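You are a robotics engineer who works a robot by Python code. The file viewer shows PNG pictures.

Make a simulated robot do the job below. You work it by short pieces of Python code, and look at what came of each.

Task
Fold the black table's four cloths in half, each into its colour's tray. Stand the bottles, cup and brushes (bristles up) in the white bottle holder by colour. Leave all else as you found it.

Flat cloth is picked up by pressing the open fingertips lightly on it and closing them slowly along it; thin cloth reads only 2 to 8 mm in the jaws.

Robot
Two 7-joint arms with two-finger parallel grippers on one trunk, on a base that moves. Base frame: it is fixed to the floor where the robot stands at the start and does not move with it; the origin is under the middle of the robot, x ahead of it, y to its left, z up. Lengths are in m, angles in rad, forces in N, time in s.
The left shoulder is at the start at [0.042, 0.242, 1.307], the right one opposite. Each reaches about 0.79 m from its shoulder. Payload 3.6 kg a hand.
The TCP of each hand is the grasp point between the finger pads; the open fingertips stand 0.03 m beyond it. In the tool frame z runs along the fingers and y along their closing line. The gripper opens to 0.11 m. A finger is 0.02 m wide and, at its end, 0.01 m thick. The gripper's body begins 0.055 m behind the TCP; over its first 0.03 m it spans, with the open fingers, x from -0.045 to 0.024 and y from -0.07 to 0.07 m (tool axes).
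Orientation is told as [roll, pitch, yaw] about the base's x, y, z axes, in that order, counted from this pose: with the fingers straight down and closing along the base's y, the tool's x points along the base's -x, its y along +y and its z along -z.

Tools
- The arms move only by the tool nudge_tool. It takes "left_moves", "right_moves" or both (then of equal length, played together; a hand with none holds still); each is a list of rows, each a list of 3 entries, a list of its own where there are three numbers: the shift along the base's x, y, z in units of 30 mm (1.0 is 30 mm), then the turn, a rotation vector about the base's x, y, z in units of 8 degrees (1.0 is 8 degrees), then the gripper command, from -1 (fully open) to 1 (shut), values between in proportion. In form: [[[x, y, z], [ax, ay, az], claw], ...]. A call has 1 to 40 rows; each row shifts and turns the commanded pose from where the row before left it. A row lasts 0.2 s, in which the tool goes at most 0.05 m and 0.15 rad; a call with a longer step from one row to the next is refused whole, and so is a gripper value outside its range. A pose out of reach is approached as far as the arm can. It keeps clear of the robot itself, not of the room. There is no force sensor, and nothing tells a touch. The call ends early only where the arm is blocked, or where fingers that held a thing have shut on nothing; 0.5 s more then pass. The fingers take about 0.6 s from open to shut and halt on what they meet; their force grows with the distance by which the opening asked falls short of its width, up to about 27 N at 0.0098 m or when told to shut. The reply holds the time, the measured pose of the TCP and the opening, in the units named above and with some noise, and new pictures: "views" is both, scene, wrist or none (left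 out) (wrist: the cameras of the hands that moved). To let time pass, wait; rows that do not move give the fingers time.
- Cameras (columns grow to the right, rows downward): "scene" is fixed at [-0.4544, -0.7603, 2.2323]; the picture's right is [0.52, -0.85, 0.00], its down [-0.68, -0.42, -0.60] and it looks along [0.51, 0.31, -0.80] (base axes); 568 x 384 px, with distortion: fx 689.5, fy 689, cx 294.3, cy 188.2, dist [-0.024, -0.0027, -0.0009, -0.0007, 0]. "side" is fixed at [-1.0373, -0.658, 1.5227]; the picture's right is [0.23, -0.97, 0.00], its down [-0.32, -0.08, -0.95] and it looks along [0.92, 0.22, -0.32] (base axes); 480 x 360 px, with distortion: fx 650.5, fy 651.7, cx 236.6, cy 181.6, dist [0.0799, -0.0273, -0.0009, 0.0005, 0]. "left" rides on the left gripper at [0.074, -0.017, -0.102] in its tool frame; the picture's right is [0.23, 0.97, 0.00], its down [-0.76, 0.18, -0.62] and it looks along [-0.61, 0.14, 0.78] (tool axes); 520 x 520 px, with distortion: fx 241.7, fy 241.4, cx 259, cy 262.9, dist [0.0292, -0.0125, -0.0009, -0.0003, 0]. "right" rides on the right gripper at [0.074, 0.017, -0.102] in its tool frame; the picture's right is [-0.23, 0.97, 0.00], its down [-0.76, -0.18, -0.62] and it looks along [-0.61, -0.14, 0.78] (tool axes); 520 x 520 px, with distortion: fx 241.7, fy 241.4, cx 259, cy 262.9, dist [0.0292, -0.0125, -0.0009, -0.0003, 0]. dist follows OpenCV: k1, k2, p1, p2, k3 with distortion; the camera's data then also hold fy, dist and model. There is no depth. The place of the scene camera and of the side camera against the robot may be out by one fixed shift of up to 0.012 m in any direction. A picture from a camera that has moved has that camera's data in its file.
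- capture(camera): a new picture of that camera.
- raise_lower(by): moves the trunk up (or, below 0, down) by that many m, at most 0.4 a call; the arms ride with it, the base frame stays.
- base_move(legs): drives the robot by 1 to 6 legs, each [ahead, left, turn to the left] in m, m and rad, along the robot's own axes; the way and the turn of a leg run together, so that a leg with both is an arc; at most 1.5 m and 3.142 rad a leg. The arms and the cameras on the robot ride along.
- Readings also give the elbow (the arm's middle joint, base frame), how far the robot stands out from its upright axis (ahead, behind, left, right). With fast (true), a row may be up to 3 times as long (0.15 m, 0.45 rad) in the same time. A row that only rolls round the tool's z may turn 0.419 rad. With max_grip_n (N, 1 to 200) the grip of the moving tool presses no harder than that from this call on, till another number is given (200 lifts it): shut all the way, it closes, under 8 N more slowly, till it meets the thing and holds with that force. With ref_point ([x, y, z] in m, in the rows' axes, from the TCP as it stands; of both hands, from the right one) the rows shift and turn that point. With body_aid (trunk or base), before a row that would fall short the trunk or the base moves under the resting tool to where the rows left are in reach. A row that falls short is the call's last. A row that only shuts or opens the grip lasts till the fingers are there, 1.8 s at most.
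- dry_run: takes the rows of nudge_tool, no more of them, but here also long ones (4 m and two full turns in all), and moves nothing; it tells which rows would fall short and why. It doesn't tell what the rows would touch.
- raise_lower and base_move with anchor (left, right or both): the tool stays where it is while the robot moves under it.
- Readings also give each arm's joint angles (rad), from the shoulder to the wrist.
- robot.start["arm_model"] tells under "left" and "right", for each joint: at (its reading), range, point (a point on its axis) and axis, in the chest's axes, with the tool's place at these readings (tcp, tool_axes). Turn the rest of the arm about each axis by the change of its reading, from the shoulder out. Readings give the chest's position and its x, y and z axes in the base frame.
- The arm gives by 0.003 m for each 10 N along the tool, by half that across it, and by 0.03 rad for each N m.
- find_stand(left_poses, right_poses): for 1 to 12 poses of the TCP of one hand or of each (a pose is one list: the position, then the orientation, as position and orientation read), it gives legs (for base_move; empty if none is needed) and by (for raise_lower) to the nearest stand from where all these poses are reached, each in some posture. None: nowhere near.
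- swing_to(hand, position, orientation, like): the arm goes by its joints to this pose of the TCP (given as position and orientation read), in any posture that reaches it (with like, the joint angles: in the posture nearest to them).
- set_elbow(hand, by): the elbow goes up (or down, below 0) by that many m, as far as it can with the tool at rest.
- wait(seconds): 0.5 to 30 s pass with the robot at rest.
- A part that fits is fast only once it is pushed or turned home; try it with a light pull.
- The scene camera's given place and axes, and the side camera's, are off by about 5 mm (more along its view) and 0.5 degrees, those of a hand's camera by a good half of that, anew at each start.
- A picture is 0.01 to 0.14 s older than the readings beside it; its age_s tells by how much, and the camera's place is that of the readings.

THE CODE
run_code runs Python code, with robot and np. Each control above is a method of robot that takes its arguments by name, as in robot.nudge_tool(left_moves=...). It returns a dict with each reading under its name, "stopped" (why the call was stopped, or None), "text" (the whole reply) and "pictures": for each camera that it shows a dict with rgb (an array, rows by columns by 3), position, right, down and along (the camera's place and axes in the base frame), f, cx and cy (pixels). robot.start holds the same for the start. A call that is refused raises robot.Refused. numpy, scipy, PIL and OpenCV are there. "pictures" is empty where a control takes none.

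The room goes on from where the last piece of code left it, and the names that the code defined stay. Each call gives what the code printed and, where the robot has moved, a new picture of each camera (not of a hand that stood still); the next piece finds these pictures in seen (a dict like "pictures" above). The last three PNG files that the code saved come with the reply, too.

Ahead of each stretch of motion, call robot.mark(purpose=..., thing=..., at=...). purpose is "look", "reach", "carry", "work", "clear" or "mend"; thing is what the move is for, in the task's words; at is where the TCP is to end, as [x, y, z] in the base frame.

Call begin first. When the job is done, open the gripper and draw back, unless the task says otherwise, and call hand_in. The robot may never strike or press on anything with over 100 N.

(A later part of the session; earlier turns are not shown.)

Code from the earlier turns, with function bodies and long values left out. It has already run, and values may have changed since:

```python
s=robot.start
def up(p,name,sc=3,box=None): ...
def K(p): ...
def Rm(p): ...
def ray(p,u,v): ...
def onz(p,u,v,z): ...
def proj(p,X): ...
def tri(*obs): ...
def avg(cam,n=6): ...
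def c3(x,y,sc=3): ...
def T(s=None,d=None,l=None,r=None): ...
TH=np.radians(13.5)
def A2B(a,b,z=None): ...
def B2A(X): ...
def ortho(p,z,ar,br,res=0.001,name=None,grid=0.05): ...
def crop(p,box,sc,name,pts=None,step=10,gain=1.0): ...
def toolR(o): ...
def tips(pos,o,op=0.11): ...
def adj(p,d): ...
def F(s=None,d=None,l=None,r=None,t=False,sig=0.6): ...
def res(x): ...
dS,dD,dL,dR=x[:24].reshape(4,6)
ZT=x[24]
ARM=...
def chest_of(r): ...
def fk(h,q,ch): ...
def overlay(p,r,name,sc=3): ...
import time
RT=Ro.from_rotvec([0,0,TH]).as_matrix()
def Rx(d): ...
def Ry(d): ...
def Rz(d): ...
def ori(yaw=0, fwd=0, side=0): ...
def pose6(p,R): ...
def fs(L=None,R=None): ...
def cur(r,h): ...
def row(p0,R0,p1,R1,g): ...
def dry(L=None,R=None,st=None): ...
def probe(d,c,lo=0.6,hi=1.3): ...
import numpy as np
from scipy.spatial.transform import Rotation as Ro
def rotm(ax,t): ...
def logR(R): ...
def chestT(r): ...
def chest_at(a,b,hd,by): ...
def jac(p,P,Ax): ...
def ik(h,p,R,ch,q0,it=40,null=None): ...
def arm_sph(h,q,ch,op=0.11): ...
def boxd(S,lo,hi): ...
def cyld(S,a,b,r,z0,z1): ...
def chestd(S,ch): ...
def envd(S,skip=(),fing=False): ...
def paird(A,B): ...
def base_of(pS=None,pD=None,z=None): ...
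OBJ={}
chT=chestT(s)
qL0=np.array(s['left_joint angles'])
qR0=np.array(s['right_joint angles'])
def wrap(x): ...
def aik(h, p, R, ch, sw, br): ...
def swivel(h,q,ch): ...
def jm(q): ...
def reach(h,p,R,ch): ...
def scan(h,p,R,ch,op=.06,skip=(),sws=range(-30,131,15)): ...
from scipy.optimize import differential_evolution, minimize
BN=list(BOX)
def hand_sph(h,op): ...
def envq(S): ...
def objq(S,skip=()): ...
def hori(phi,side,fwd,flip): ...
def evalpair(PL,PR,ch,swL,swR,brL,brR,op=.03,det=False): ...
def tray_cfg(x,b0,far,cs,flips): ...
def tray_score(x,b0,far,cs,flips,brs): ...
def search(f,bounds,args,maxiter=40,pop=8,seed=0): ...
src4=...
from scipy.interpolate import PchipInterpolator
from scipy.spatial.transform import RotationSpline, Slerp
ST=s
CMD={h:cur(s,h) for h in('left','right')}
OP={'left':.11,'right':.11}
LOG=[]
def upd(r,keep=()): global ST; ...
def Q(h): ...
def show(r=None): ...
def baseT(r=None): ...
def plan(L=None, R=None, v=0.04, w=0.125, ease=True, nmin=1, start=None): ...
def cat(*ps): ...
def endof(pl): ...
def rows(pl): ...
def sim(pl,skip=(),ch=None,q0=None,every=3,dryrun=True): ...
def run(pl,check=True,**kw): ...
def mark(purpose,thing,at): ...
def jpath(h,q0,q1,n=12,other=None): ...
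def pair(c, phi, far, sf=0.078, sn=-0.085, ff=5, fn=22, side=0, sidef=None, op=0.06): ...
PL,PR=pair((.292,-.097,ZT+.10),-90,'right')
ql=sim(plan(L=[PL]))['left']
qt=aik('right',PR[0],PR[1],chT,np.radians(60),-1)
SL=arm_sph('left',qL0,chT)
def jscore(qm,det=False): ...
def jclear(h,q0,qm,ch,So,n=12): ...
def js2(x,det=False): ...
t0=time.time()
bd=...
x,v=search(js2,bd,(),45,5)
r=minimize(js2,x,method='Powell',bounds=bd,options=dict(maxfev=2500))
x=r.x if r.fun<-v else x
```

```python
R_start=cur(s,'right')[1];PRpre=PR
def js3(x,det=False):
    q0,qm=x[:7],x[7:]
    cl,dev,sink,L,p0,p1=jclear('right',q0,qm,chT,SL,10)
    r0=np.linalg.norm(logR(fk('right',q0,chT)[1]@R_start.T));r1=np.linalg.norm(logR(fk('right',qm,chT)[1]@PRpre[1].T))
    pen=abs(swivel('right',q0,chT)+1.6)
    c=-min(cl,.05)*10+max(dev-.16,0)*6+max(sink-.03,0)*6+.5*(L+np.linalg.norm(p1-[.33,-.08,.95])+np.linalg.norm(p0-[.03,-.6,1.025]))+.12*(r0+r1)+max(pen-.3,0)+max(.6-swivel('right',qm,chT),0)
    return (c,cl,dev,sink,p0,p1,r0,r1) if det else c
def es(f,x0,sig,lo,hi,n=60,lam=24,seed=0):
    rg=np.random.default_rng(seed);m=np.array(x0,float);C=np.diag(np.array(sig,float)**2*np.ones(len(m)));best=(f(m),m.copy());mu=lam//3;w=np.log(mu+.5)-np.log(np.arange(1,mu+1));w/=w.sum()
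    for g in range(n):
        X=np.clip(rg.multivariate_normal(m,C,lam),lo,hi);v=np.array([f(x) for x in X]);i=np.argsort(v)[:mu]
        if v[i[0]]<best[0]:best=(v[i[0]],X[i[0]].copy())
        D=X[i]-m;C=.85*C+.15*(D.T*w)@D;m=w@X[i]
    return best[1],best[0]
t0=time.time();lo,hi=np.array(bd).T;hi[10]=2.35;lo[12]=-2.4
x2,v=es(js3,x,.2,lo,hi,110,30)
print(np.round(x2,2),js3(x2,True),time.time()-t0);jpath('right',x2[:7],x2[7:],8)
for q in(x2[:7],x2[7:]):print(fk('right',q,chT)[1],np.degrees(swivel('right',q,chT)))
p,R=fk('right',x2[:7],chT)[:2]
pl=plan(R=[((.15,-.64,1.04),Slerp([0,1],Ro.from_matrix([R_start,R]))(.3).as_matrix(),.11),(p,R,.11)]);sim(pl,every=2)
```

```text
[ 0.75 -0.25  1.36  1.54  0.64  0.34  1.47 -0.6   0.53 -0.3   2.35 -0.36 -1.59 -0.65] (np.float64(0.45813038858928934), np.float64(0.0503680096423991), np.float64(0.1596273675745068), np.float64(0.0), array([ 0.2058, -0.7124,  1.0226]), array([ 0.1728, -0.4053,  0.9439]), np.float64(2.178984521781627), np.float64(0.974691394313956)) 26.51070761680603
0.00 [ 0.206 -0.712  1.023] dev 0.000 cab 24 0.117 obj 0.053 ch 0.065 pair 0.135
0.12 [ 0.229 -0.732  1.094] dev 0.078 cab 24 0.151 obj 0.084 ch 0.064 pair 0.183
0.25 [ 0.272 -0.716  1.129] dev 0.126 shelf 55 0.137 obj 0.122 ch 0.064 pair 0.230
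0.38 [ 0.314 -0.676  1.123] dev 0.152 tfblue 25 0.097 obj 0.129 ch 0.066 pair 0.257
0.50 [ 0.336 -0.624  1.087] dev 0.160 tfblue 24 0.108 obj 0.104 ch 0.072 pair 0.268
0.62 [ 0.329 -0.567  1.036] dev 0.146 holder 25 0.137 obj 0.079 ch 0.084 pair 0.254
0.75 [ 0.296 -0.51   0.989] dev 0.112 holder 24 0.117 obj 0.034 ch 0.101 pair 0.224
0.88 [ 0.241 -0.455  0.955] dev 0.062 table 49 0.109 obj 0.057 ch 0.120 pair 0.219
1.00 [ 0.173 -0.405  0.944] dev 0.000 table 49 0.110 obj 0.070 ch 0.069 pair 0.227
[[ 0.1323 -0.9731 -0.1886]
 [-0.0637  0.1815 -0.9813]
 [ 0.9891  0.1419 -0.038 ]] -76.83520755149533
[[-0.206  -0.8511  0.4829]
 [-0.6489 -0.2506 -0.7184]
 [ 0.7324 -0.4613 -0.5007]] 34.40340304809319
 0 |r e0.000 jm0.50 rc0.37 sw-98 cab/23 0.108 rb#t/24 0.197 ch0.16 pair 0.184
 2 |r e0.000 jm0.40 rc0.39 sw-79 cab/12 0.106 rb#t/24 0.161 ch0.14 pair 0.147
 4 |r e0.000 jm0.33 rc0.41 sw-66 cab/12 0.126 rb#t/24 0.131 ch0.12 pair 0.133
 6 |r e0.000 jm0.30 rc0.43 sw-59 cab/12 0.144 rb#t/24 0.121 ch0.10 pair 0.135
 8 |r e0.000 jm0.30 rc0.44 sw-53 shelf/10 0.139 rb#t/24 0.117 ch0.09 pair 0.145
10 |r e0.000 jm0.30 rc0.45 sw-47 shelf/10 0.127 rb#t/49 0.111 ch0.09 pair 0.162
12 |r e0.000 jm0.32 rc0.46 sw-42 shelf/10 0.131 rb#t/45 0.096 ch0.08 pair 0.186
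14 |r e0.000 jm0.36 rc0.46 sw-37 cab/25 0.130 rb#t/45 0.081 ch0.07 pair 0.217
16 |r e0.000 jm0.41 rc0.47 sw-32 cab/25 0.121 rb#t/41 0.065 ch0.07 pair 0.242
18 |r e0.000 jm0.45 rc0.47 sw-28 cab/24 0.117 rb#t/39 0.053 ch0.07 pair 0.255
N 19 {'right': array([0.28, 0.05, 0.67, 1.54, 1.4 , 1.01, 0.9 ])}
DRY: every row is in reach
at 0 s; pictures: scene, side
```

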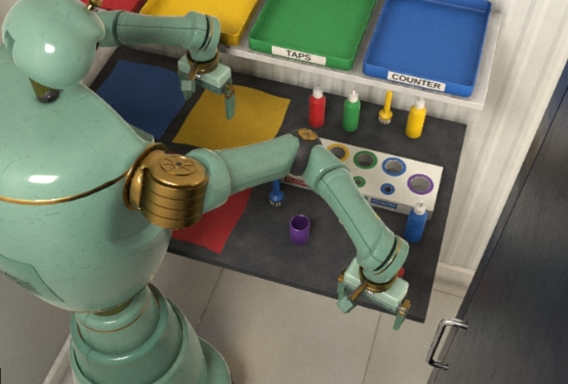

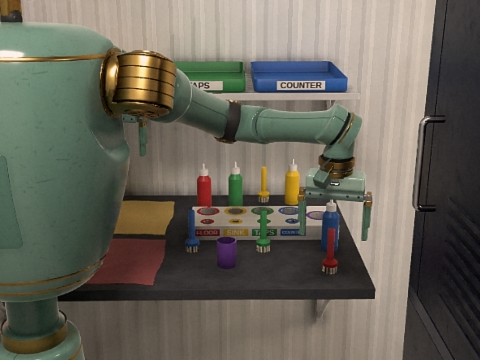

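```python
p_start=cur(s,'right')[0]
def follow(h,q,p0,R0,p1,R1,ch,n=6):
    rv=logR(R1@R0.T);an=np.linalg.norm(rv)+1e-9
    for t in np.linspace(0,1,n+1)[1:]: q,e=ik(h,p0+(p1-p0)*t,rotm(rv/an,an*t)@R0,ch,q,it=4)
    return q,e
def js4(x,det=False):
    p=x[:3];R=Ro.from_rotvec(x[3:6]).as_matrix()@R_start;qm=x[6:]
    q0,e=follow('right',qR0,p_start,R_start,p,R,chT)
    cl,dev,sink,L,p0,p1=jclear('right',q0,qm,chT,SL,10)
    r0=np.linalg.norm(x[3:6]);r1=np.linalg.norm(logR(fk('right',qm,chT)[1]@PRpre[1].T))
    c=e*10-min(cl,.06)*10+max(dev-.15,0)*6+max(sink-.03,0)*6+.5*(L+np.linalg.norm(p1-[.33,-.08,.95])+np.linalg.norm(p0-p_start))+.12*(r0+r1)+max(.6-swivel('right',qm,chT),0)
    return (c,cl,dev,sink,p0,p1,r0,r1,q0) if det else c
t0=time.time()
lo4=np.r_[.1,-.8,.95,-2,-2,-2,lo[7:]];hi4=np.r_[.45,-.4,1.15,2,2,2,hi[7:]];lo4[6]=-.8
x4,v=es(js4,np.r_[.25,-.68,1.03,logR(hori(-90,0,60,1)@R_start.T),x2[7:]],np.r_[.03,.03,.02,.3,.3,.3,np.ones(7)*.2],lo4,hi4,90,27)
d=js4(x4,True);print(np.round(x4,2),d,time.time()-t0);jpath('right',d[-1],x4[6:],8)
for q in(d[-1],x4[6:]):print(fk('right',q,chT)[1],np.degrees(swivel('right',q,chT)))
```

```text
[ 0.11 -0.57  1.   -1.55  0.1   1.14 -0.2   0.89 -0.3   2.34  0.06 -0.6  -0.6 ] (np.float64(0.159390236346716), np.float64(0.06379759731327601), np.float64(0.056498393540504205), np.float64(0.0), array([ 0.1096, -0.5662,  1.0046]), array([ 0.3478, -0.3193,  1.0583]), np.float64(1.929680843611578), np.float64(1.3204308110859717), array([-0.7213,  0.0437,  0.5825,  2.187 ,  2.1607,  0.3065,  2.3067])) 28.626396656036377
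0.00 [ 0.11  -0.566  1.005] dev 0.000 table 49 0.148 obj 0.129 ch 0.073 pair 0.268
0.12 [ 0.187 -0.532  1.04 ] dev 0.039 table 49 0.164 obj 0.105 ch 0.087 pair 0.268
0.25 [ 0.248 -0.482  1.067] dev 0.056 table 39 0.182 obj 0.130 ch 0.101 pair 0.254
0.38 [ 0.292 -0.428  1.082] dev 0.054 tfblue 25 0.159 obj 0.122 ch 0.115 pair 0.213
0.50 [ 0.319 -0.378  1.084] dev 0.041 tfgreen 24 0.124 obj 0.123 ch 0.130 pair 0.170
0.62 [ 0.334 -0.34   1.077] dev 0.023 tfgreen 24 0.125 obj 0.130 ch 0.145 pair 0.095
0.75 [ 0.341 -0.319  1.066] dev 0.010 tfgreen 11 0.139 obj 0.105 ch 0.159 pair 0.065
0.88 [ 0.345 -0.313  1.058] dev 0.007 tfgreen 11 0.112 obj 0.078 ch 0.165 pair 0.094
1.00 [ 0.348 -0.319  1.058] dev 0.000 tfgreen 12 0.102 obj 0.064 ch 0.158 pair 0.114
[[-0.653  -0.4729  0.5915]
 [-0.5589 -0.2261 -0.7978]
 [ 0.511  -0.8516 -0.1168]] -16.43201862030158
[[ 0.1381 -0.2591  0.9559]
 [-0.9904 -0.0389  0.1327]
 [ 0.0028 -0.965  -0.262 ]] 52.09072367278321
at 0 s; pictures: none, as the robot has not moved
```

```python
R=Ro.from_rotvec([-1.25,.1,1.0]).as_matrix()@R_start
pl=plan(R=[((.18,-.59,1.02),R,.11)],w=.14);qp=sim(pl,every=3)
mark('reach','red cloth',(.18,-.59,1.02))
r=run(pl)
print(r['text'])
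```

```text
0 |r e0.000 jm0.46 rc0.36 sw-101 cab/15 0.112 rb#t/24 0.202 ch0.16 pair 0.185
 3 |r e0.000 jm0.28 rc0.32 sw-89 cab/12 0.119 rb#t/11 0.173 ch0.11 pair 0.130
 6 |r e0.000 jm0.08 rc0.29 sw-83 cab/12 0.153 rb#t/24 0.141 ch0.06 pair 0.120
 9 |r e0.000 jm0.04 rc0.29 sw-58 table/4 0.163 rb#t/24 0.102 ch-0.02 pair 0.225
12 |r e0.000 jm0.03 rc0.31 sw-36 table/49 0.162 rb#t/24 0.072 ch-0.01 pair 0.268
N 13 {'right': array([-0.13, -0.19,  0.78,  2.26,  2.83,  0.92,  0.97])}
DRY: every row is in reach
t 5.0 stopped None base [ -0.002  -0.003 -13.5  ] chest z 1.308 pitch 3.5
  left [ 0.3924 -0.1198  1.0925] dcmd [-0.3 -0.1  0.1] 0.000 op 0.11 q [ 1.31  0.11 -1.27  1.63  2.11 -2.32  2.28] sw 69 shelf 51 0.006
  right [ 0.1803 -0.5899  1.0201] dcmd [0.3 0.1 0.1] 0.006 op 0.11 q [ 2.79  1.53  2.58  2.26  0.29 -1.82  0.9 ] sw 92 handle 4 0.136
time: 5.0
left_position: [0.4095, -0.0249, 1.0925]
left_orientation: [0.0, 0.0, -0.007]
left_opening: 0.11
left_joint angles: [1.309, 0.112, -1.274, 1.63, 2.11, -2.321, 2.276]
left_elbow: [0.3421, 0.249, 1.216]
right_position: [0.313, -0.5315, 1.0201]
right_orientation: [-1.164, 0.398, 0.883]
right_opening: 0.11
right_joint angles: [2.791, 1.532, 2.581, 2.262, 0.29, -1.822, 0.895]
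right_elbow: [0.0632, -0.5538, 1.2939]
right joints allow a turn about the tool's z of: [2.094, -3.84]
trunk travel left (down, up): [-0.422, 0.341]
robot x, y, heading: [-0.0014, -0.0033, -0.0]
stands out: [0.47, 0.27, 0.31, 0.62]
chest position: [0.0224, -0.0006, 1.3081]
chest axes: [[0.9981, 0.0, -0.061], [0.0, 1.0, 0.0003], [0.061, -0.0003, 0.9981]]
at 5 s; pictures: scene, right, side
```

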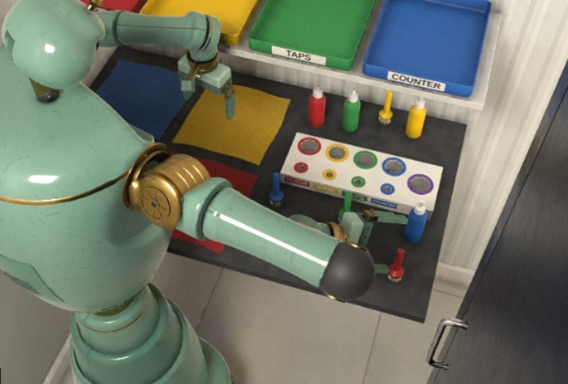

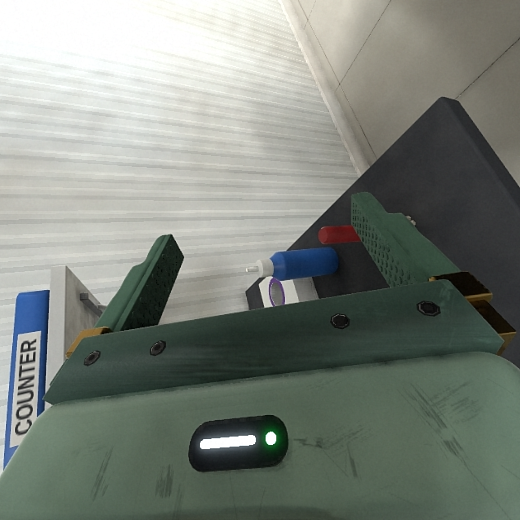

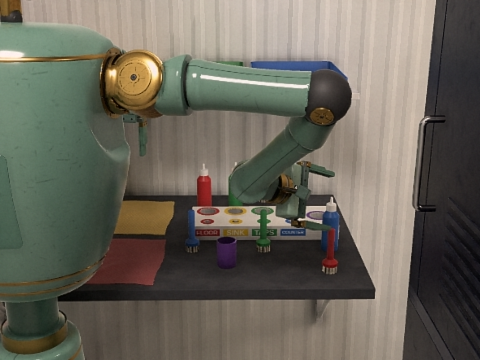

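```python
S2=adj(avg('scene',8),dS);R2=avg('right',3);st2=ST
qRa=Q('right');chT=chestT(ST)
def seg(q0,q1,n):
    cl,dev,sink,L,p0,p1=jclear('right',q0,q1,chT,SL,n)
    return -min(cl,.055)*10+max(dev-.15,0)*6+max(sink-.03,0)*6+.4*L,cl,dev,sink,L,p1
def js5(x,det=False):
    qs=[qRa]+list(x.reshape(-1,7));o=[seg(a,b,10) for a,b in zip(qs,qs[1:])];qm=qs[-1]
    r1=np.linalg.norm(logR(fk('right',qm,chT)[1]@PRpre[1].T))
    c=sum(a[0] for a in o)+.4*np.linalg.norm(o[-1][5]-[.33,-.08,.95])+.1*r1+max(.75-swivel('right',qm,chT),0)+.02*sum(np.linalg.norm(a-b) for a,b in zip(qs,qs[1:]))
    return (c,o) if det else c
loq,hiq=ARM['right']['rng'].T;loq=loq+.1;hiq=hiq-.1
loe=np.array([-.4,0,-1.6,1.1,.3,-2.3,-1]);hie=np.array([1.2,1.1,-.5,2.25,2,-.9,1.5])
t0=time.time();res5=[]
for seed,qi in enumerate(([1.3,.6,1.,.5,.5,-1,.6],[1.6,.7,1.6,1.4,0,-1.2,.6])):
    x5,v=es(js5,np.r_[qi,.2,.6,-.8,2.1,1,-1.8,.4],np.r_[np.ones(7)*.45,np.ones(7)*.2],np.r_[loq,loe],np.r_[hiq,hie],70,27,seed)
    print(np.round(x5,2),js5(x5,True),time.time()-t0);res5.append((v,x5))
```

```text
[ 1.03 -0.29  1.3   1.55 -1.46 -2.28  0.36 -0.06  0.56 -0.53  2.22  0.34 -2.28 -0.52] (np.float64(-0.43636915967577405), [(np.float64(-0.43531870626766345), np.float64(0.05707206904537435), np.float64(0.11740420682657307), np.float64(0.0), np.float64(0.28670323433084155), array([ 0.1383, -0.514 ,  1.0854])), (np.float64(-0.34563788377313276), np.float64(0.059847378396228244), np.float64(0.13749503244754532), np.float64(0.0), np.float64(0.5109052905671682), array([ 0.2502, -0.4004,  0.9478]))]) 25.328059911727905
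[ 1.16 -0.3   1.2   1.69 -1.4  -2.26 -1.95 -0.09  0.6  -0.5   2.23  0.37 -2.24 -0.45] (np.float64(-0.40261569157281596), [(np.float64(-0.42315231957062516), np.float64(0.06265582098789321), np.float64(0.12645419599992574), np.float64(0.0), np.float64(0.3171192010734372), array([ 0.1554, -0.5174,  1.1405])), (np.float64(-0.34564338228330016), np.float64(0.05941115770275019), np.float64(0.123478115100817), np.float64(-2.220446049250313e-16), np.float64(0.5108915442917498), array([ 0.2428, -0.4063,  0.9424]))]) 48.77860713005066
at 5 s; pictures: none, as the robot has not moved
```

```python
loq2=loq.copy();loq2[1]=-.24;hie[3]=2.15;loe[5]=-2.2;loq2[5]=-2.4
x5,v=es(js5,np.clip(res5[0][1],np.r_[loq2,loe],np.r_[hiq,hie]),.12,np.r_[loq2,loe],np.r_[hiq,hie],70,27,3)
print(np.round(x5,2),js5(x5,True));qA,qB=x5[:7],x5[7:]
jpath('right',qRa,qA,12);jpath('right',qA,qB,12)
for q in(qA,qB):print(fk('right',q,chT)[1],np.degrees(swivel('right',q,chT)))
up(S2,'a.png',6,(260,70,480,300))
```

```text
[ 1.2  -0.24  1.34  1.52 -1.46 -2.3   0.14  0.09  0.56 -0.53  2.15  0.37 -2.19 -0.65] (np.float64(-0.42151775252882656), [(np.float64(-0.4385732988136608), np.float64(0.05511618475952872), np.float64(0.11153532783158844), np.float64(0.0), np.float64(0.27856675296584815), array([ 0.1615, -0.5302,  1.1182])), (np.float64(-0.3295763261514073), np.float64(0.05549079686358257), np.float64(0.14826263355094838), np.float64(0.0), np.float64(0.5510591846214818), array([ 0.3027, -0.4112,  0.9664]))])
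0.00 [ 0.18  -0.59   1.021] dev 0.000 handle 4 0.136 obj 0.073 ch 0.216 pair 0.268
0.08 [ 0.145 -0.621  1.026] dev 0.047 cab 25 0.142 obj 0.119 ch 0.238 pair 0.268
0.17 [ 0.121 -0.642  1.039] dev 0.081 cab 25 0.098 obj 0.132 ch 0.265 pair 0.268
0.25 [ 0.108 -0.655  1.054] dev 0.102 cab 25 0.077 obj 0.134 ch 0.275 pair 0.268
0.33 [ 0.102 -0.658  1.067] dev 0.112 cab 28 0.073 obj 0.138 ch 0.288 pair 0.268
0.42 [ 0.102 -0.654  1.075] dev 0.112 cab 36 0.077 obj 0.148 ch 0.283 pair 0.268
0.50 [ 0.102 -0.643  1.081] dev 0.106 handle 10 0.060 obj 0.167 ch 0.262 pair 0.268
0.58 [ 0.103 -0.63   1.085] dev 0.098 handle 10 0.059 obj 0.174 ch 0.237 pair 0.262
0.67 [ 0.103 -0.614  1.089] dev 0.088 cab 10 0.065 obj 0.157 ch 0.219 pair 0.245
0.75 [ 0.107 -0.597  1.096] dev 0.077 cab 10 0.097 obj 0.149 ch 0.197 pair 0.213
0.83 [ 0.117 -0.579  1.104] dev 0.060 cab 39 0.143 obj 0.155 ch 0.174 pair 0.167
0.92 [ 0.135 -0.558  1.112] dev 0.036 shelf 6 0.123 obj 0.172 ch 0.146 pair 0.117
1.00 [ 0.162 -0.53   1.118] dev 0.000 shelf 10 0.069 obj 0.179 ch 0.112 pair 0.078
0.00 [ 0.162 -0.53   1.118] dev 0.000 shelf 10 0.069 obj 0.179 ch 0.112 pair 0.078
0.08 [ 0.148 -0.556  1.125] dev 0.030 shelf 10 0.089 obj 0.181 ch 0.114 pair 0.096
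0.17 [ 0.141 -0.581  1.136] dev 0.057 shelf 10 0.106 obj 0.179 ch 0.113 pair 0.119
0.25 [ 0.142 -0.603  1.151] dev 0.082 tfblue 10 0.114 obj 0.181 ch 0.114 pair 0.143
0.33 [ 0.154 -0.621  1.167] dev 0.104 tfblue 10 0.115 obj 0.176 ch 0.117 pair 0.167
0.42 [ 0.175 -0.632  1.182] dev 0.121 tfblue 10 0.110 obj 0.163 ch 0.119 pair 0.193
0.50 [ 0.205 -0.634  1.19 ] dev 0.133 tfblue 10 0.102 obj 0.157 ch 0.121 pair 0.220
0.58 [ 0.242 -0.624  1.187] dev 0.142 tfblue 10 0.094 obj 0.159 ch 0.122 pair 0.229
0.67 [ 0.28  -0.603  1.171] dev 0.148 shelf 10 0.086 obj 0.167 ch 0.124 pair 0.197
0.75 [ 0.312 -0.569  1.138] dev 0.146 shelf 39 0.075 obj 0.151 ch 0.127 pair 0.156
0.83 [ 0.331 -0.524  1.09 ] dev 0.122 shelf 39 0.079 obj 0.134 ch 0.130 pair 0.122
0.92 [ 0.33  -0.47   1.031] dev 0.074 shelf 40 0.120 obj 0.085 ch 0.134 pair 0.106
1.00 [ 0.303 -0.411  0.966] dev 0.000 holder 11 0.109 obj 0.055 ch 0.140 pair 0.108
[[-0.1872  0.3842 -0.904 ]
 [ 0.7837  0.6133  0.0983]
 [ 0.5922 -0.6901 -0.4159]] -75.54216121273963
[[-0.0295 -0.9362  0.3501]
 [-0.6748 -0.2398 -0.698 ]
 [ 0.7374 -0.2568 -0.6247]] 42.94532630820798
at 5 s; pictures: a.png
```

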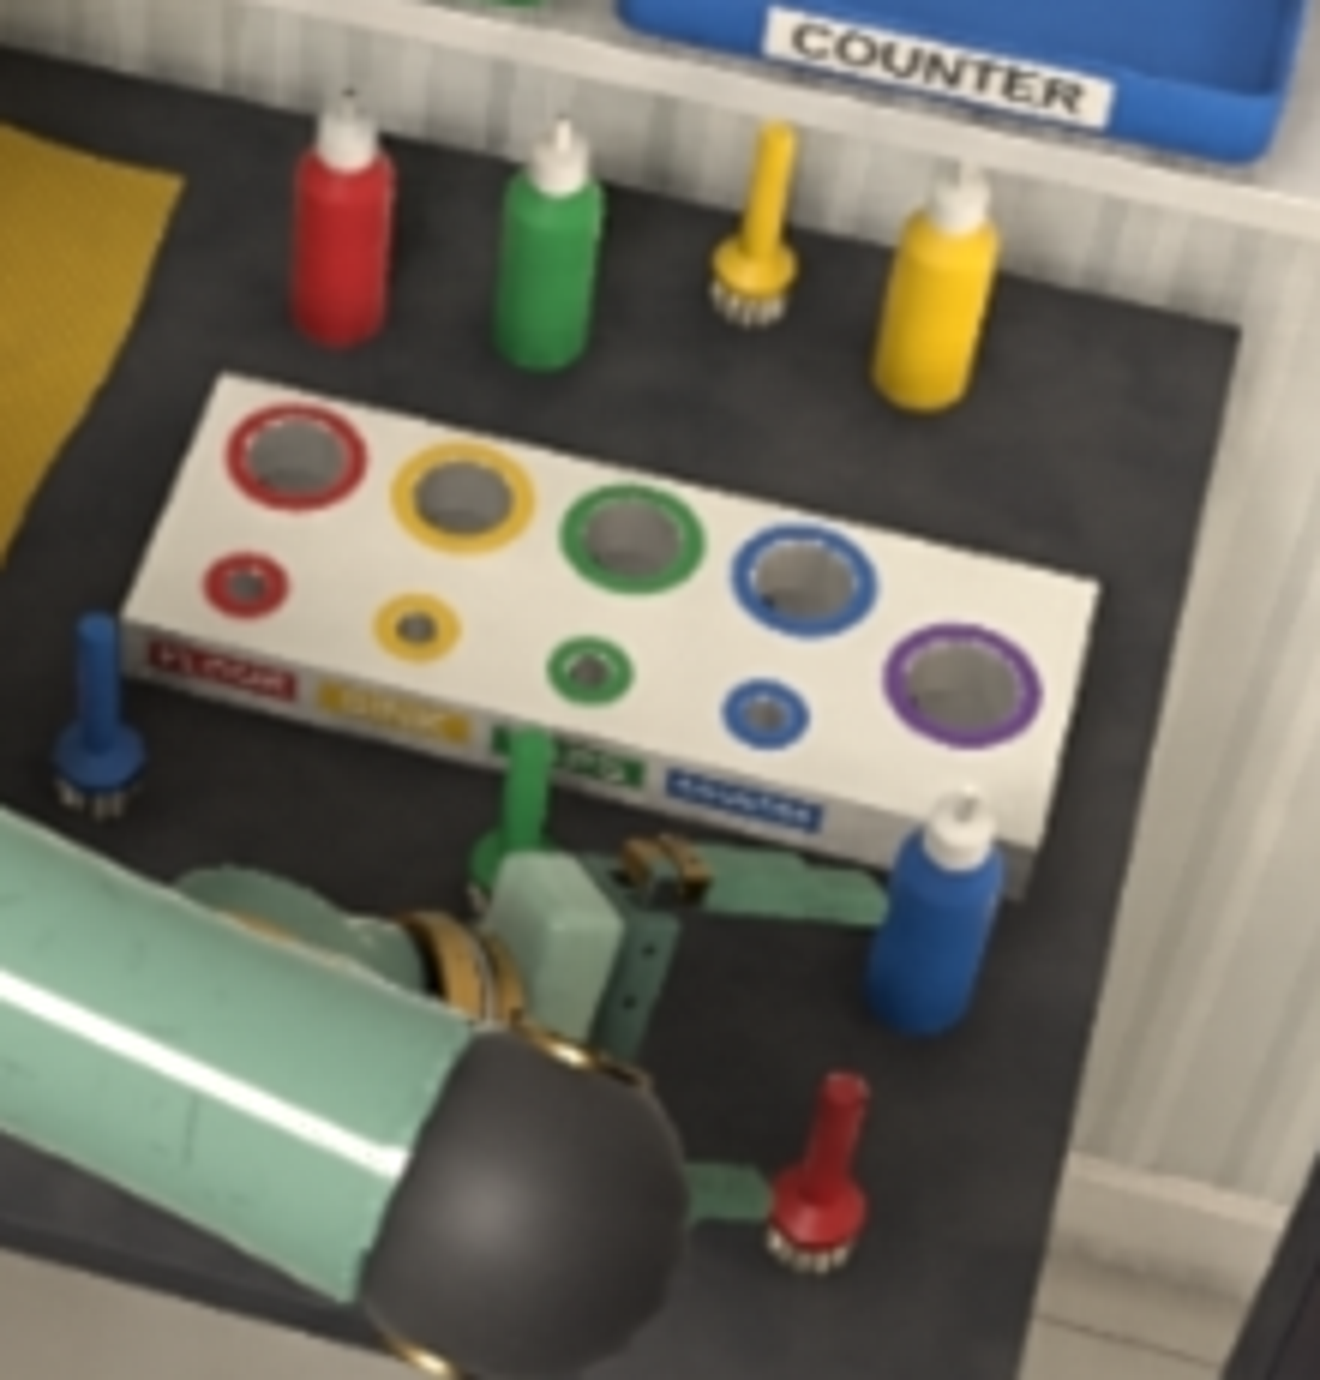

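```python
def swing(h,q,purpose,thing):
    ch=chestT(ST);p,R=fk(h,q,ch)[:2];x=[float(v) for v in pose6(p,R)]
    mark(purpose,thing,p)
    r=robot.swing_to(hand=h,position=x[:3],orientation=x[3:],like=[float(v) for v in q]);upd(r);show();return r
r=swing('right',qA,'reach','red cloth');print(r['text'][:200])
```

```text
t 8.4 stopped None base [ -0.002  -0.003 -13.5  ] chest z 1.308 pitch 3.5
  left [ 0.3924 -0.1197  1.0925] dcmd [0. 0. 0.] 0.000 op 0.11 q [ 1.31  0.11 -1.27  1.63  2.11 -2.32  2.28] sw 69 shelf 51 0.006
  right [ 0.1624 -0.5304  1.1178] dcmd [0. 0. 0.] 0.000 op 0.11 q [ 1.2  -0.24  1.34  1.52 -1.45 -2.3   0.14] sw -76 shelf 10 0.068
time: 8.4
left_position: [0.4095, -0.0248, 1.0925]
left_orientation: [0.0, 0.0, -0.007]
left_opening: 0.11
left_joint angles: [1.311, 0.112, -1.274, 1.63, 2.112, -2.321, 2.278]
left_elbow: [0.3421, 0.
at 8 s; pictures: scene, right, side
```

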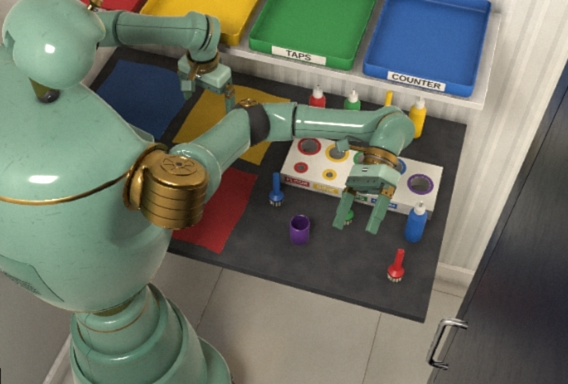

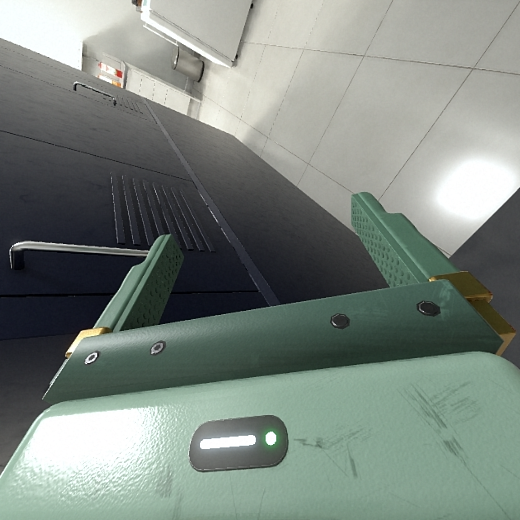

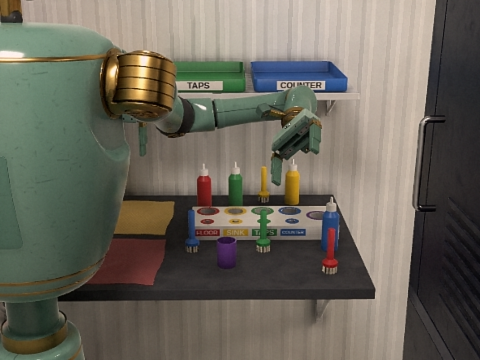

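```python
S3=adj(avg('scene',8),dS);D3=adj(avg('side',8),dD)
qB2=np.array([.16,.56,-.58,2.15,.42,-2.2,-.6]);jpath('right',Q('right'),qB2,10)
def virt(base,by,q):
    ch=chest_at(*base,by);return ch,{h:(*fk(h,q[h],ch)[:2],OP[h]) for h in q}
q0={'left':Q('left'),'right':qB2}
for base in((-.035,-.1,-13.5),(-.035,-.09,-5)):
    ch,st=virt(base,0,q0);print(base,st['left'][0],st['right'][0])
    PL,PR=pair((.292,-.097,ZT+.07),-90,'right');PL0,PR0=pair((.292,-.097,ZT),-90,'right')
    mL=(np.array([.32,-.08,1.0]),Slerp([0,1],Ro.from_matrix([st['left'][1],PL[1]]))(.6).as_matrix(),.08);mR=(np.array([.28,-.3,.995]),Slerp([0,1],Ro.from_matrix([st['right'][1],PR[1]]))(.6).as_matrix(),.08)
    sim(plan(L=[mL,PL,PL0],R=[mR,PR,PR0],start=st),ch=ch,q0=q0,dryrun=False,every=2)
```

```text
0.00 [ 0.162 -0.53   1.118] dev 0.000 shelf 10 0.068 obj 0.179 ch 0.113 pair 0.079
0.10 [ 0.149 -0.561  1.129] dev 0.036 shelf 10 0.092 obj 0.182 ch 0.115 pair 0.100
0.20 [ 0.146 -0.591  1.146] dev 0.069 tfblue 10 0.109 obj 0.179 ch 0.115 pair 0.127
0.30 [ 0.157 -0.616  1.167] dev 0.099 tfblue 10 0.113 obj 0.181 ch 0.117 pair 0.154
0.40 [ 0.182 -0.631  1.188] dev 0.124 tfblue 10 0.110 obj 0.169 ch 0.121 pair 0.183
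0.50 [ 0.22  -0.632  1.201] dev 0.143 tfblue 10 0.099 obj 0.160 ch 0.123 pair 0.213
0.60 [ 0.267 -0.616  1.198] dev 0.157 tfblue 10 0.087 obj 0.159 ch 0.126 pair 0.219
0.70 [ 0.314 -0.581  1.173] dev 0.165 shelf 37 0.077 obj 0.168 ch 0.128 pair 0.174
0.80 [ 0.347 -0.53   1.124] dev 0.146 shelf 37 0.052 obj 0.145 ch 0.131 pair 0.124
0.90 [ 0.354 -0.466  1.054] dev 0.091 shelf 38 0.091 obj 0.084 ch 0.136 pair 0.093
1.00 [ 0.323 -0.394  0.975] dev 0.000 holder 11 0.115 obj 0.053 ch 0.142 pair 0.094
(-0.035, -0.1, -13.5) [ 0.3584 -0.2197  1.0933] [ 0.2895 -0.4945  0.9759]
 0 |l e0.000 jm0.54 rc0.44 sw 68 shelf/51 0.041 bb#t/11 0.137 ch0.14 |r e0.000 jm0.35 rc0.33 sw 42 holder/11 0.129 gb#t/11 0.048 ch0.13 pair 0.090
 2 |l e0.000 jm0.53 rc0.40 sw 66 shelf/51 0.049 bb#t/11 0.134 ch0.11 |r e0.000 jm0.31 rc0.32 sw 30 holder/11 0.137 gb#t/11 0.065 ch0.09 pair 0.078
 4 |l e0.000 jm0.44 rc0.36 sw 62 shelf/51 0.066 bb#t/11 0.148 ch0.10 |r e0.000 jm0.19 rc0.33 sw 16 holder/11 0.140 cup/24 0.072 ch0.03 pair 0.073
 6 |l e0.000 jm0.32 rc0.33 sw 58 shelf/51 0.090 bb#t/11 0.178 ch0.12 |r e0.000 jm0.07 rc0.34 sw  4 holder/11 0.141 bb#t/11 0.056 ch-0.02 pair 0.074
 8 |l e0.000 jm0.24 rc0.30 sw 56 lwall/4 0.073 bb#t/11 0.219 ch0.12 |r e0.001 jm0.03 rc0.37 sw -3 holder/11 0.135 bb#t/12 0.049 ch-0.07 pair 0.089
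10 |l e0.000 jm0.22 rc0.30 sw 56 lwall/4 0.024 bb/24 0.263 ch0.14 |r e0.000 jm0.03 rc0.41 sw  4 shelf/10 0.126 bb#t/12 0.086 ch-0.06 pair 0.090
12 |l e0.000 jm0.35 rc0.33 sw 55 lwall/4 0.017 bb/24 0.259 ch0.15 |r e0.000 jm0.16 rc0.45 sw 18 table/37 0.129 bb/12 0.098 ch-0.02 pair 0.099
14 |l e0.000 jm0.50 rc0.37 sw 53 lwall/4 0.030 bb/24 0.258 ch0.16 |r e0.000 jm0.27 rc0.48 sw 31 table/49 0.079 bb#t/55 0.076 ch0.01 pair 0.099
N 15 {'left': array([ 0.05,  0.71, -0.66,  2.01,  1.16, -1.42, -0.2 ]), 'right': array([ 0.26, -0.13, -0.77,  1.52,  0.79, -2.26, -0.22])}
(-0.035, -0.09, -5) [ 0.3717 -0.1503  1.0933] [ 0.3443 -0.4321  0.9759]
 0 |l e0.000 jm0.52 rc0.45 sw 68 shelf/51 0.034 bb#t/11 0.157 ch0.14 |r e0.000 jm0.34 rc0.33 sw 42 holder/11 0.115 gb#t/24 0.050 ch0.14 pair 0.092
 2 |l e0.000 jm0.53 rc0.42 sw 65 shelf/51 0.044 bb#t/11 0.152 ch0.12 |r e0.000 jm0.25 rc0.31 sw 32 holder/11 0.125 cup/24 0.067 ch0.11 pair 0.085
 4 |l e0.000 jm0.53 rc0.39 sw 61 shelf/51 0.061 bb#t/11 0.157 ch0.10 |r e0.000 jm0.20 rc0.30 sw 19 holder/11 0.135 cup/24 0.070 ch0.06 pair 0.086
 6 |l e0.000 jm0.48 rc0.37 sw 57 shelf/51 0.084 bb#t/11 0.172 ch0.11 |r e0.000 jm0.08 rc0.30 sw  6 holder/11 0.140 bb#t/11 0.058 ch0.00 pair 0.080
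 8 |l e0.000 jm0.41 rc0.35 sw 54 shelf/10 0.099 bb#t/11 0.199 ch0.12 |r e0.000 jm0.05 rc0.31 sw -6 holder/11 0.139 bb#t/11 0.050 ch-0.05 pair 0.088
10 |l e0.000 jm0.34 rc0.33 sw 53 lwall/4 0.060 bb#t/11 0.246 ch0.13 |r e0.000 jm0.03 rc0.36 sw -7 holder/12 0.131 bb#t/12 0.065 ch-0.07 pair 0.089
12 |l e0.000 jm0.38 rc0.34 sw 53 lwall/4 0.032 bb/24 0.264 ch0.14 |r e0.000 jm0.06 rc0.40 sw -1 shelf/10 0.124 bb#t/12 0.104 ch-0.06 pair 0.095
14 |l e0.000 jm0.56 rc0.38 sw 52 lwall/4 0.043 bb/24 0.258 ch0.14 |r e0.000 jm0.24 rc0.43 sw 14 table/49 0.097 bb#t/55 0.085 ch-0.01 pair 0.099
15 |l e0.000 jm0.61 rc0.40 sw 51 lwall/4 0.047 bb/24 0.258 ch0.14 |r e0.000 jm0.28 rc0.45 sw 18 table/49 0.079 bb#t/55 0.076 ch-0.00 pair 0.099
N 16 {'left': array([ 0.2 ,  0.55, -0.76,  1.9 ,  1.19, -1.55, -0.24]), 'right': array([ 0.12, -0.12, -0.55,  1.67,  0.69, -2.31, -0.29])}
at 8 s; pictures: none, as the robot has not moved
```

```python
qn={'left':Q('left'),'right':Q('right')}
for base in((-.04,-.13,-13.5),(-.05,-.13,-5),(-.06,-.13,5),(-.06,-.16,0)):
    ch,st=virt(base,0,qn);print(base,[(h,round(envq(arm_sph(h,qn[h],ch)).min(),3)) for h in qn])
    PL,PR=pair((.292,-.097,ZT+.075),-90,'right')
    for swl in(45,60):
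        ql=aik('left',PL[0],PL[1],ch,np.radians(swl),-1);print('  L',swl,np.round(ql,2),np.round(jclear('left',qn['left'],ql,ch,arm_sph('right',qn['right'],ch))[:4],3))
    for sw in(45,55,65,80):
        qr=aik('right',PR[0],PR[1],ch,np.radians(sw),-1)
        if qr is not None: print('  R',sw,np.round(qr,2),np.round(jclear('right',qn['right'],qr,ch,arm_sph('left',ql,ch),20)[:4],3))
```

```text
(-0.04, -0.13, -13.5) [('left', np.float64(0.045)), ('right', np.float64(0.088))]
  L 45 [-0.06  0.72 -0.36  2.24  1.39 -1.75 -0.11] [0.03  0.037 0.    0.323]
  L 60 [ 0.1   0.92 -0.61  2.24  1.36 -1.51 -0.05] [0.016 0.038 0.    0.322]
  R 45 [ 0.51 -0.08 -1.    1.63  1.39 -2.65  0.37] [-0.025  0.264 -0.     0.858]
  R 55 [ 0.62 -0.02 -1.12  1.63  1.47 -2.54  0.41] [-0.029  0.299  0.     0.928]
  R 65 [ 0.73  0.02 -1.24  1.63  1.52 -2.4   0.43] [-0.027  0.336  0.     1.005]
  R 80 [ 0.91  0.06 -1.44  1.63  1.58 -2.18  0.43] [-0.028  0.395  0.     1.13 ]
(-0.05, -0.13, -5) [('left', np.float64(0.047)), ('right', np.float64(0.039))]
  L 45 [ 0.18  0.61 -0.53  2.09  1.45 -1.86 -0.13] [0.038 0.027 0.    0.273]
  L 60 [ 0.36  0.78 -0.79  2.09  1.44 -1.61 -0.1 ] [0.032 0.025 0.    0.271]
  R 45 [ 0.51  0.04 -0.95  1.73  1.49 -2.69  0.51] [-0.029  0.259 -0.     0.823]
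  R 55 [ 0.62  0.11 -1.07  1.73  1.54 -2.55  0.52] [-0.029  0.296 -0.     0.901]
  R 65 [ 0.73  0.16 -1.21  1.73  1.57 -2.39  0.53] [-0.028  0.335  0.     0.986]
  R 80 [ 0.92  0.21 -1.42  1.73  1.61 -2.15  0.52] [-0.026  0.398  0.     1.123]
(-0.06, -0.13, 5) [('left', np.float64(0.053)), ('right', np.float64(-0.03))]
  L 45 [ 0.39  0.45 -0.69  1.91  1.49 -1.94 -0.19] [0.053 0.019 0.    0.223]
  L 60 [ 0.56  0.59 -0.94  1.91  1.51 -1.7  -0.17] [0.051 0.015 0.    0.221]
  R 45 [ 0.47  0.2  -0.87  1.85  1.59 -2.72  0.65] [-0.035  0.248  0.     0.781]
  R 55 [ 0.58  0.28 -1.01  1.85  1.6  -2.55  0.64] [-0.035  0.289  0.     0.869]
  R 65 [ 0.71  0.34 -1.16  1.85  1.61 -2.37  0.64] [-0.03   0.332 -0.     0.964]
  R 80 [ 0.92  0.4  -1.4   1.85  1.62 -2.11  0.62] [-0.03   0.398  0.     1.116]
(-0.06, -0.16, 0) [('left', np.float64(0.057)), ('right', np.float64(0.008))]
  L 45 [ 0.27  0.59 -0.56  2.    1.52 -1.89 -0.23] [0.044 0.023 0.    0.266]
  L 60 [ 0.44  0.75 -0.82  2.    1.52 -1.63 -0.22] [0.041 0.021 0.    0.264]
  R 45 [ 0.53  0.04 -0.94  1.7   1.49 -2.67  0.57] [-0.031  0.261  0.     0.826]
  R 55 [ 0.64  0.11 -1.07  1.7   1.54 -2.52  0.58] [-0.032  0.298 -0.     0.904]
  R 65 [ 0.75  0.16 -1.21  1.7   1.57 -2.37  0.59] [-0.029  0.336  0.     0.988]
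  R 80 [ 0.94  0.21 -1.42  1.7   1.62 -2.13  0.58] [-0.026  0.399  0.     1.123]
at 8 s; pictures: none, as the robot has not moved
```

```python
def legto(a,b,hd):
    a0,b0,h0=baseT();d=Rz(-h0)[:2,:2]@np.array([a-a0,b-b0]);t=np.radians(hd-h0)
    # arc: body-frame twist whose exponential ends at the goal
    if abs(t)>1e-4:
        V=np.array([[np.sin(t),-(1-np.cos(t))],[1-np.cos(t),np.sin(t)]])/t;tw=np.linalg.solve(V,d)
    else: tw=d
    return [float(d[0]),float(d[1]),float(t)],[float(tw[0]),float(tw[1]),float(t)]
def basecheck(goal,by,q,start=None,n=6):
    b0=np.array(start if start is not None else baseT())
    for t in np.linspace(0,1,n+1):
        b=b0+(np.array(goal)-b0)*t;ch=chest_at(*b,by);txt=str(np.round(b,3))
        for h in q:
            S=arm_sph(h,q[h],ch,OP[h]);D=envq(S);i,j=np.unravel_index(D.argmin(),D.shape);txt+=' | %s %s %s/%d %.3f obj %.3f'%(h[0],np.round(fk(h,q[h],ch)[0],3),BN[j],i,D.min(),objq(S).min())
        print(txt)
basecheck((-.06,-.14,5),0,{'left':Q('left'),'right':qB2})
r=swing('right',qB2,'reach','red cloth')
print(legto(-.06,-.14,5))
```

```text
[ -0.002  -0.003 -13.5  ] | l [ 0.391 -0.123  1.093] shelf/51 0.007 obj 0.175 | r [ 0.322 -0.397  0.976] holder/11 0.115 obj 0.054
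[ -0.012  -0.026 -10.417] | l [ 0.387 -0.124  1.093] shelf/51 0.013 obj 0.173 | r [ 0.334 -0.402  0.976] holder/11 0.114 obj 0.059
[-0.021 -0.049 -7.333] | l [ 0.383 -0.125  1.093] shelf/51 0.020 obj 0.172 | r [ 0.344 -0.406  0.976] holder/11 0.113 obj 0.053
[-0.031 -0.071 -4.25 ] | l [ 0.376 -0.126  1.093] shelf/51 0.028 obj 0.171 | r [ 0.353 -0.409  0.976] holder/11 0.113 obj 0.042
[-0.041 -0.094 -1.167] | l [ 0.369 -0.127  1.093] shelf/51 0.038 obj 0.170 | r [ 0.361 -0.41   0.976] holder/11 0.113 obj 0.033
[-0.05  -0.117  1.917] | l [ 0.361 -0.128  1.093] shelf/39 0.046 obj 0.169 | r [ 0.367 -0.411  0.976] holder/24 0.109 obj 0.025
[-0.06 -0.14  5.  ] | l [ 0.351 -0.129  1.093] shelf/39 0.053 obj 0.169 | r [ 0.373 -0.411  0.976] holder/24 0.104 obj 0.020
t 12.1 stopped None base [ -0.002  -0.003 -13.5  ] chest z 1.309 pitch 3.5
  left [ 0.3924 -0.1197  1.0925] dcmd [0. 0. 0.] 0.000 op 0.11 q [ 1.31  0.11 -1.27  1.63  2.11 -2.32  2.27] sw 69 shelf 51 0.006
  right [ 0.3234 -0.3942  0.9749] dcmd [0. 0. 0.] 0.000 op 0.11 q [ 0.15  0.54 -0.56  2.14  0.39 -2.18 -0.63] sw 43 holder 11 0.115
([-0.024259844284033834, -0.14683851068702905, 0.32288591161895097], [-0.04775475220017569, -0.14164398295602948, 0.32288591161895097])
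at 12 s; pictures: scene, right, side
```

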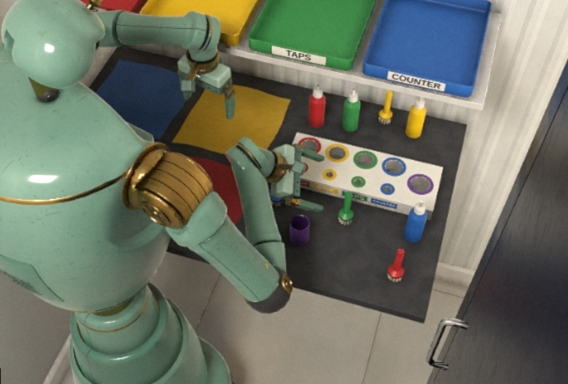

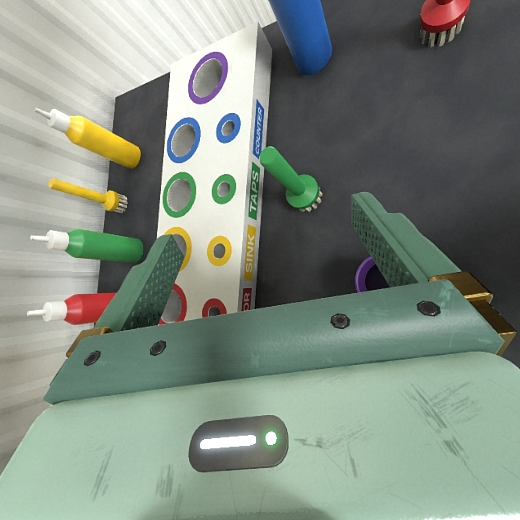

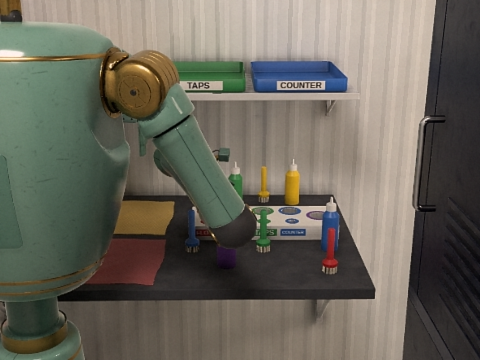

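```python
R4=avg('right',5);st4=ST
def bmove(a,b,hd,purpose,thing,at,kind=1,**kw):
    mark(purpose,thing,at);r=robot.base_move(legs=[legto(a,b,hd)[kind]],**kw);upd(r);show();return r
r=bmove(-.062,-.135,3,'reach','red cloth',(.35,-.41,.976));print(r['text'][:100])
```

```text
t 13.9 stopped None base [-0.06  -0.138  3.001] chest z 1.309 pitch 3.5
  left [ 0.3505 -0.1368  1.0922] dcmd [0. 0. 0.] 0.000 op 0.11 q [ 1.31  0.11 -1.27  1.63  2.11 -2.32  2.27] sw 69 shelf 39 0.056
  right [ 0.3622 -0.4192  0.976 ] dcmd [0. 0. 0.] 0.000 op 0.11 q [ 0.15  0.54 -0.56  2.15  0.39 -2.18 -0.63] sw 43 holder 24 0.112
time: 13.9
left_position: [0.3728, -0.0512, 1.0922]
left_orientation: [-0.002, 0.0, 0.281]
left_open
at 14 s; pictures: scene, right, left, side
```

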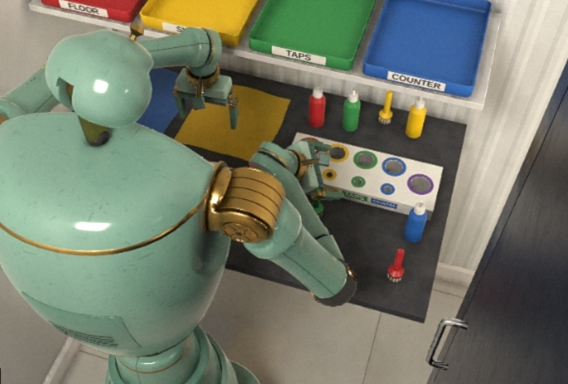

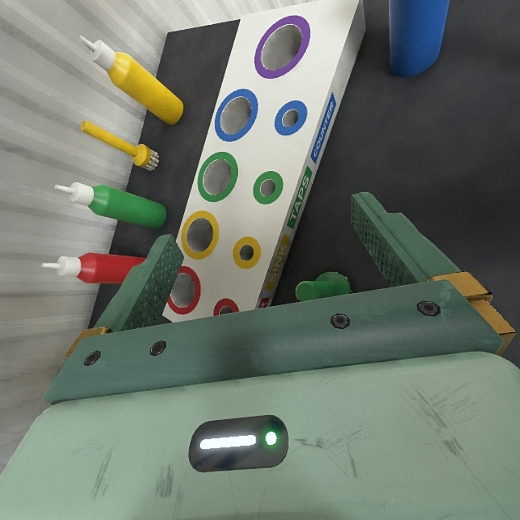

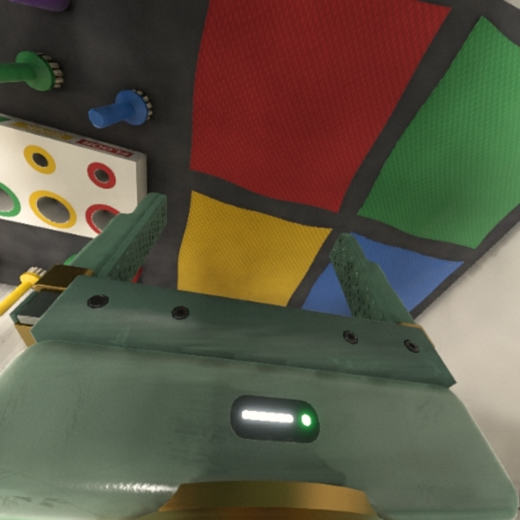

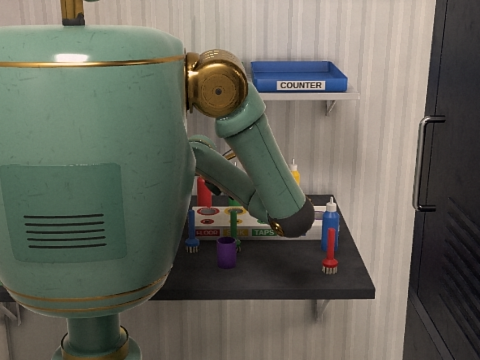

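```python
L5=avg('left',4);R5=avg('right',4);st5=ST
ortho(L5,ZT,(0.1,0.65),(-0.55,0.4),name='a.png',res=.0008)
PL,PR=pair((.292,-.097,ZT+.06),-90,'right')
pl=plan(L=[PL],w=.14);qp=sim(pl)
mark('reach','red cloth',PL[0]);r=run(pl)
ch=chestT(ST)
for sw in(55,65,75):
    qr=aik('right',PR[0],PR[1],ch,np.radians(sw),-1);print(sw,np.round(qr,2),np.round(jclear('right',Q('right'),qr,ch,arm_sph('left',Q('left'),ch),20)[:4],3))
```

```text
0 |l e0.000 jm0.53 rc0.45 sw 68 shelf/51 0.060 bb#t/11 0.162 ch0.14 pair 0.095
 3 |l e0.000 jm0.53 rc0.41 sw 61 shelf/51 0.073 bb#t/11 0.162 ch0.12 pair 0.119
 6 |l e0.000 jm0.57 rc0.39 sw 54 shelf/10 0.096 bb#t/11 0.188 ch0.14 pair 0.150
 9 |l e0.000 jm0.54 rc0.38 sw 50 lwall/4 0.104 bb#t/11 0.232 ch0.14 pair 0.200
12 |l e0.000 jm0.60 rc0.39 sw 50 lwall/4 0.081 bb/24 0.258 ch0.15 pair 0.260
13 |l e0.000 jm0.61 rc0.40 sw 50 lwall/4 0.078 bb/24 0.260 ch0.15 pair 0.269
N 14 {'left': array([ 0.39,  0.53, -0.74,  1.9 ,  1.46, -1.79, -0.23])}
DRY: every row is in reach
t 17.2 stopped None base [-0.06  -0.137  3.001] chest z 1.309 pitch 3.5
  left [ 0.2909 -0.0009  0.904 ] dcmd [-1.1 -0.2 -0.3] 0.004 op 0.0589 q [ 0.4   0.55 -0.76  1.91  1.45 -1.77 -0.23] sw 51 lwall 4 0.074
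  right [ 0.3618 -0.4197  0.976 ] dcmd [-0.4 -0.4  0. ] 0.000 op 0.11 q [ 0.15  0.54 -0.56  2.15  0.39 -2.18 -0.63] sw 43 holder 24 0.113
55 [ 0.58  0.22 -1.03  1.77  1.49 -2.46  0.52] [0.022 0.03  0.002 0.276]
65 [ 0.7   0.28 -1.17  1.77  1.52 -2.31  0.54] [0.025 0.032 0.    0.277]
75 [ 0.82  0.32 -1.33  1.77  1.55 -2.16  0.55] [0.025 0.037 0.    0.281]
at 17 s; pictures: scene, left, side, a.png
```

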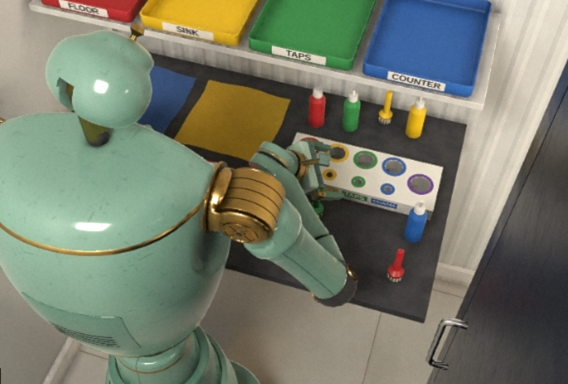

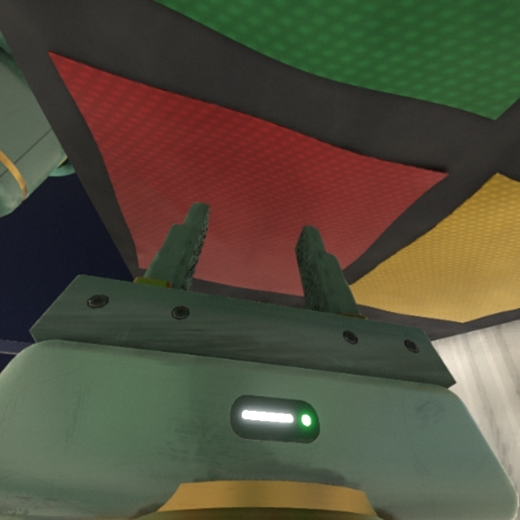

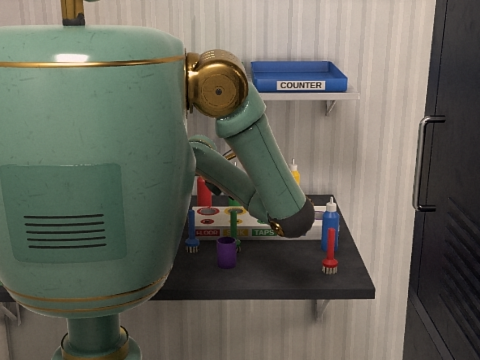

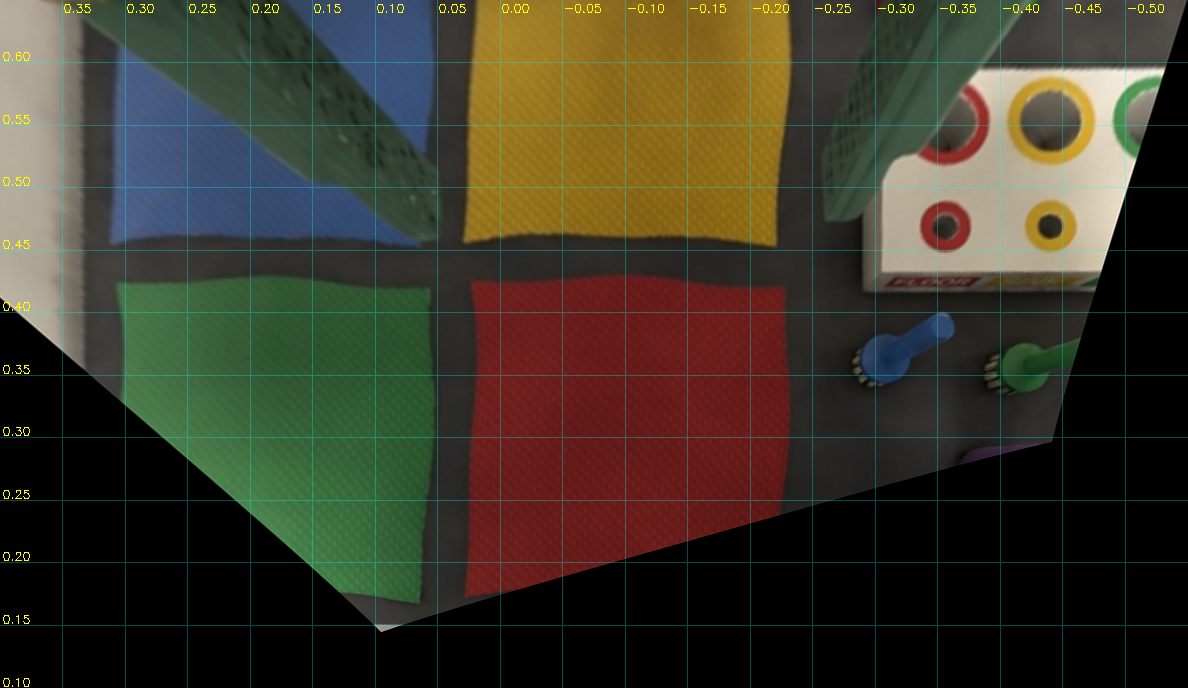

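```python
L6=avg('left',4);R6=avg('right',4);st6=ST;D6=adj(avg('side',6),dD)
crop(D6,(170,150,370,290),6,'a.png');crop(R6,(130,20,460,330),4,'b.png');crop(L6,(0,0,520,340),2.7,'c.png',step=20)
print(B2A(onz(D6,234,248.5,ZT)),B2A(onz(R6,305,291,.923)))
```

```text
[ 0.3585 -0.4029  0.8164] [ 0.3467 -0.4039  0.923 ]
at 17 s; pictures: a.png, b.png, c.png
```

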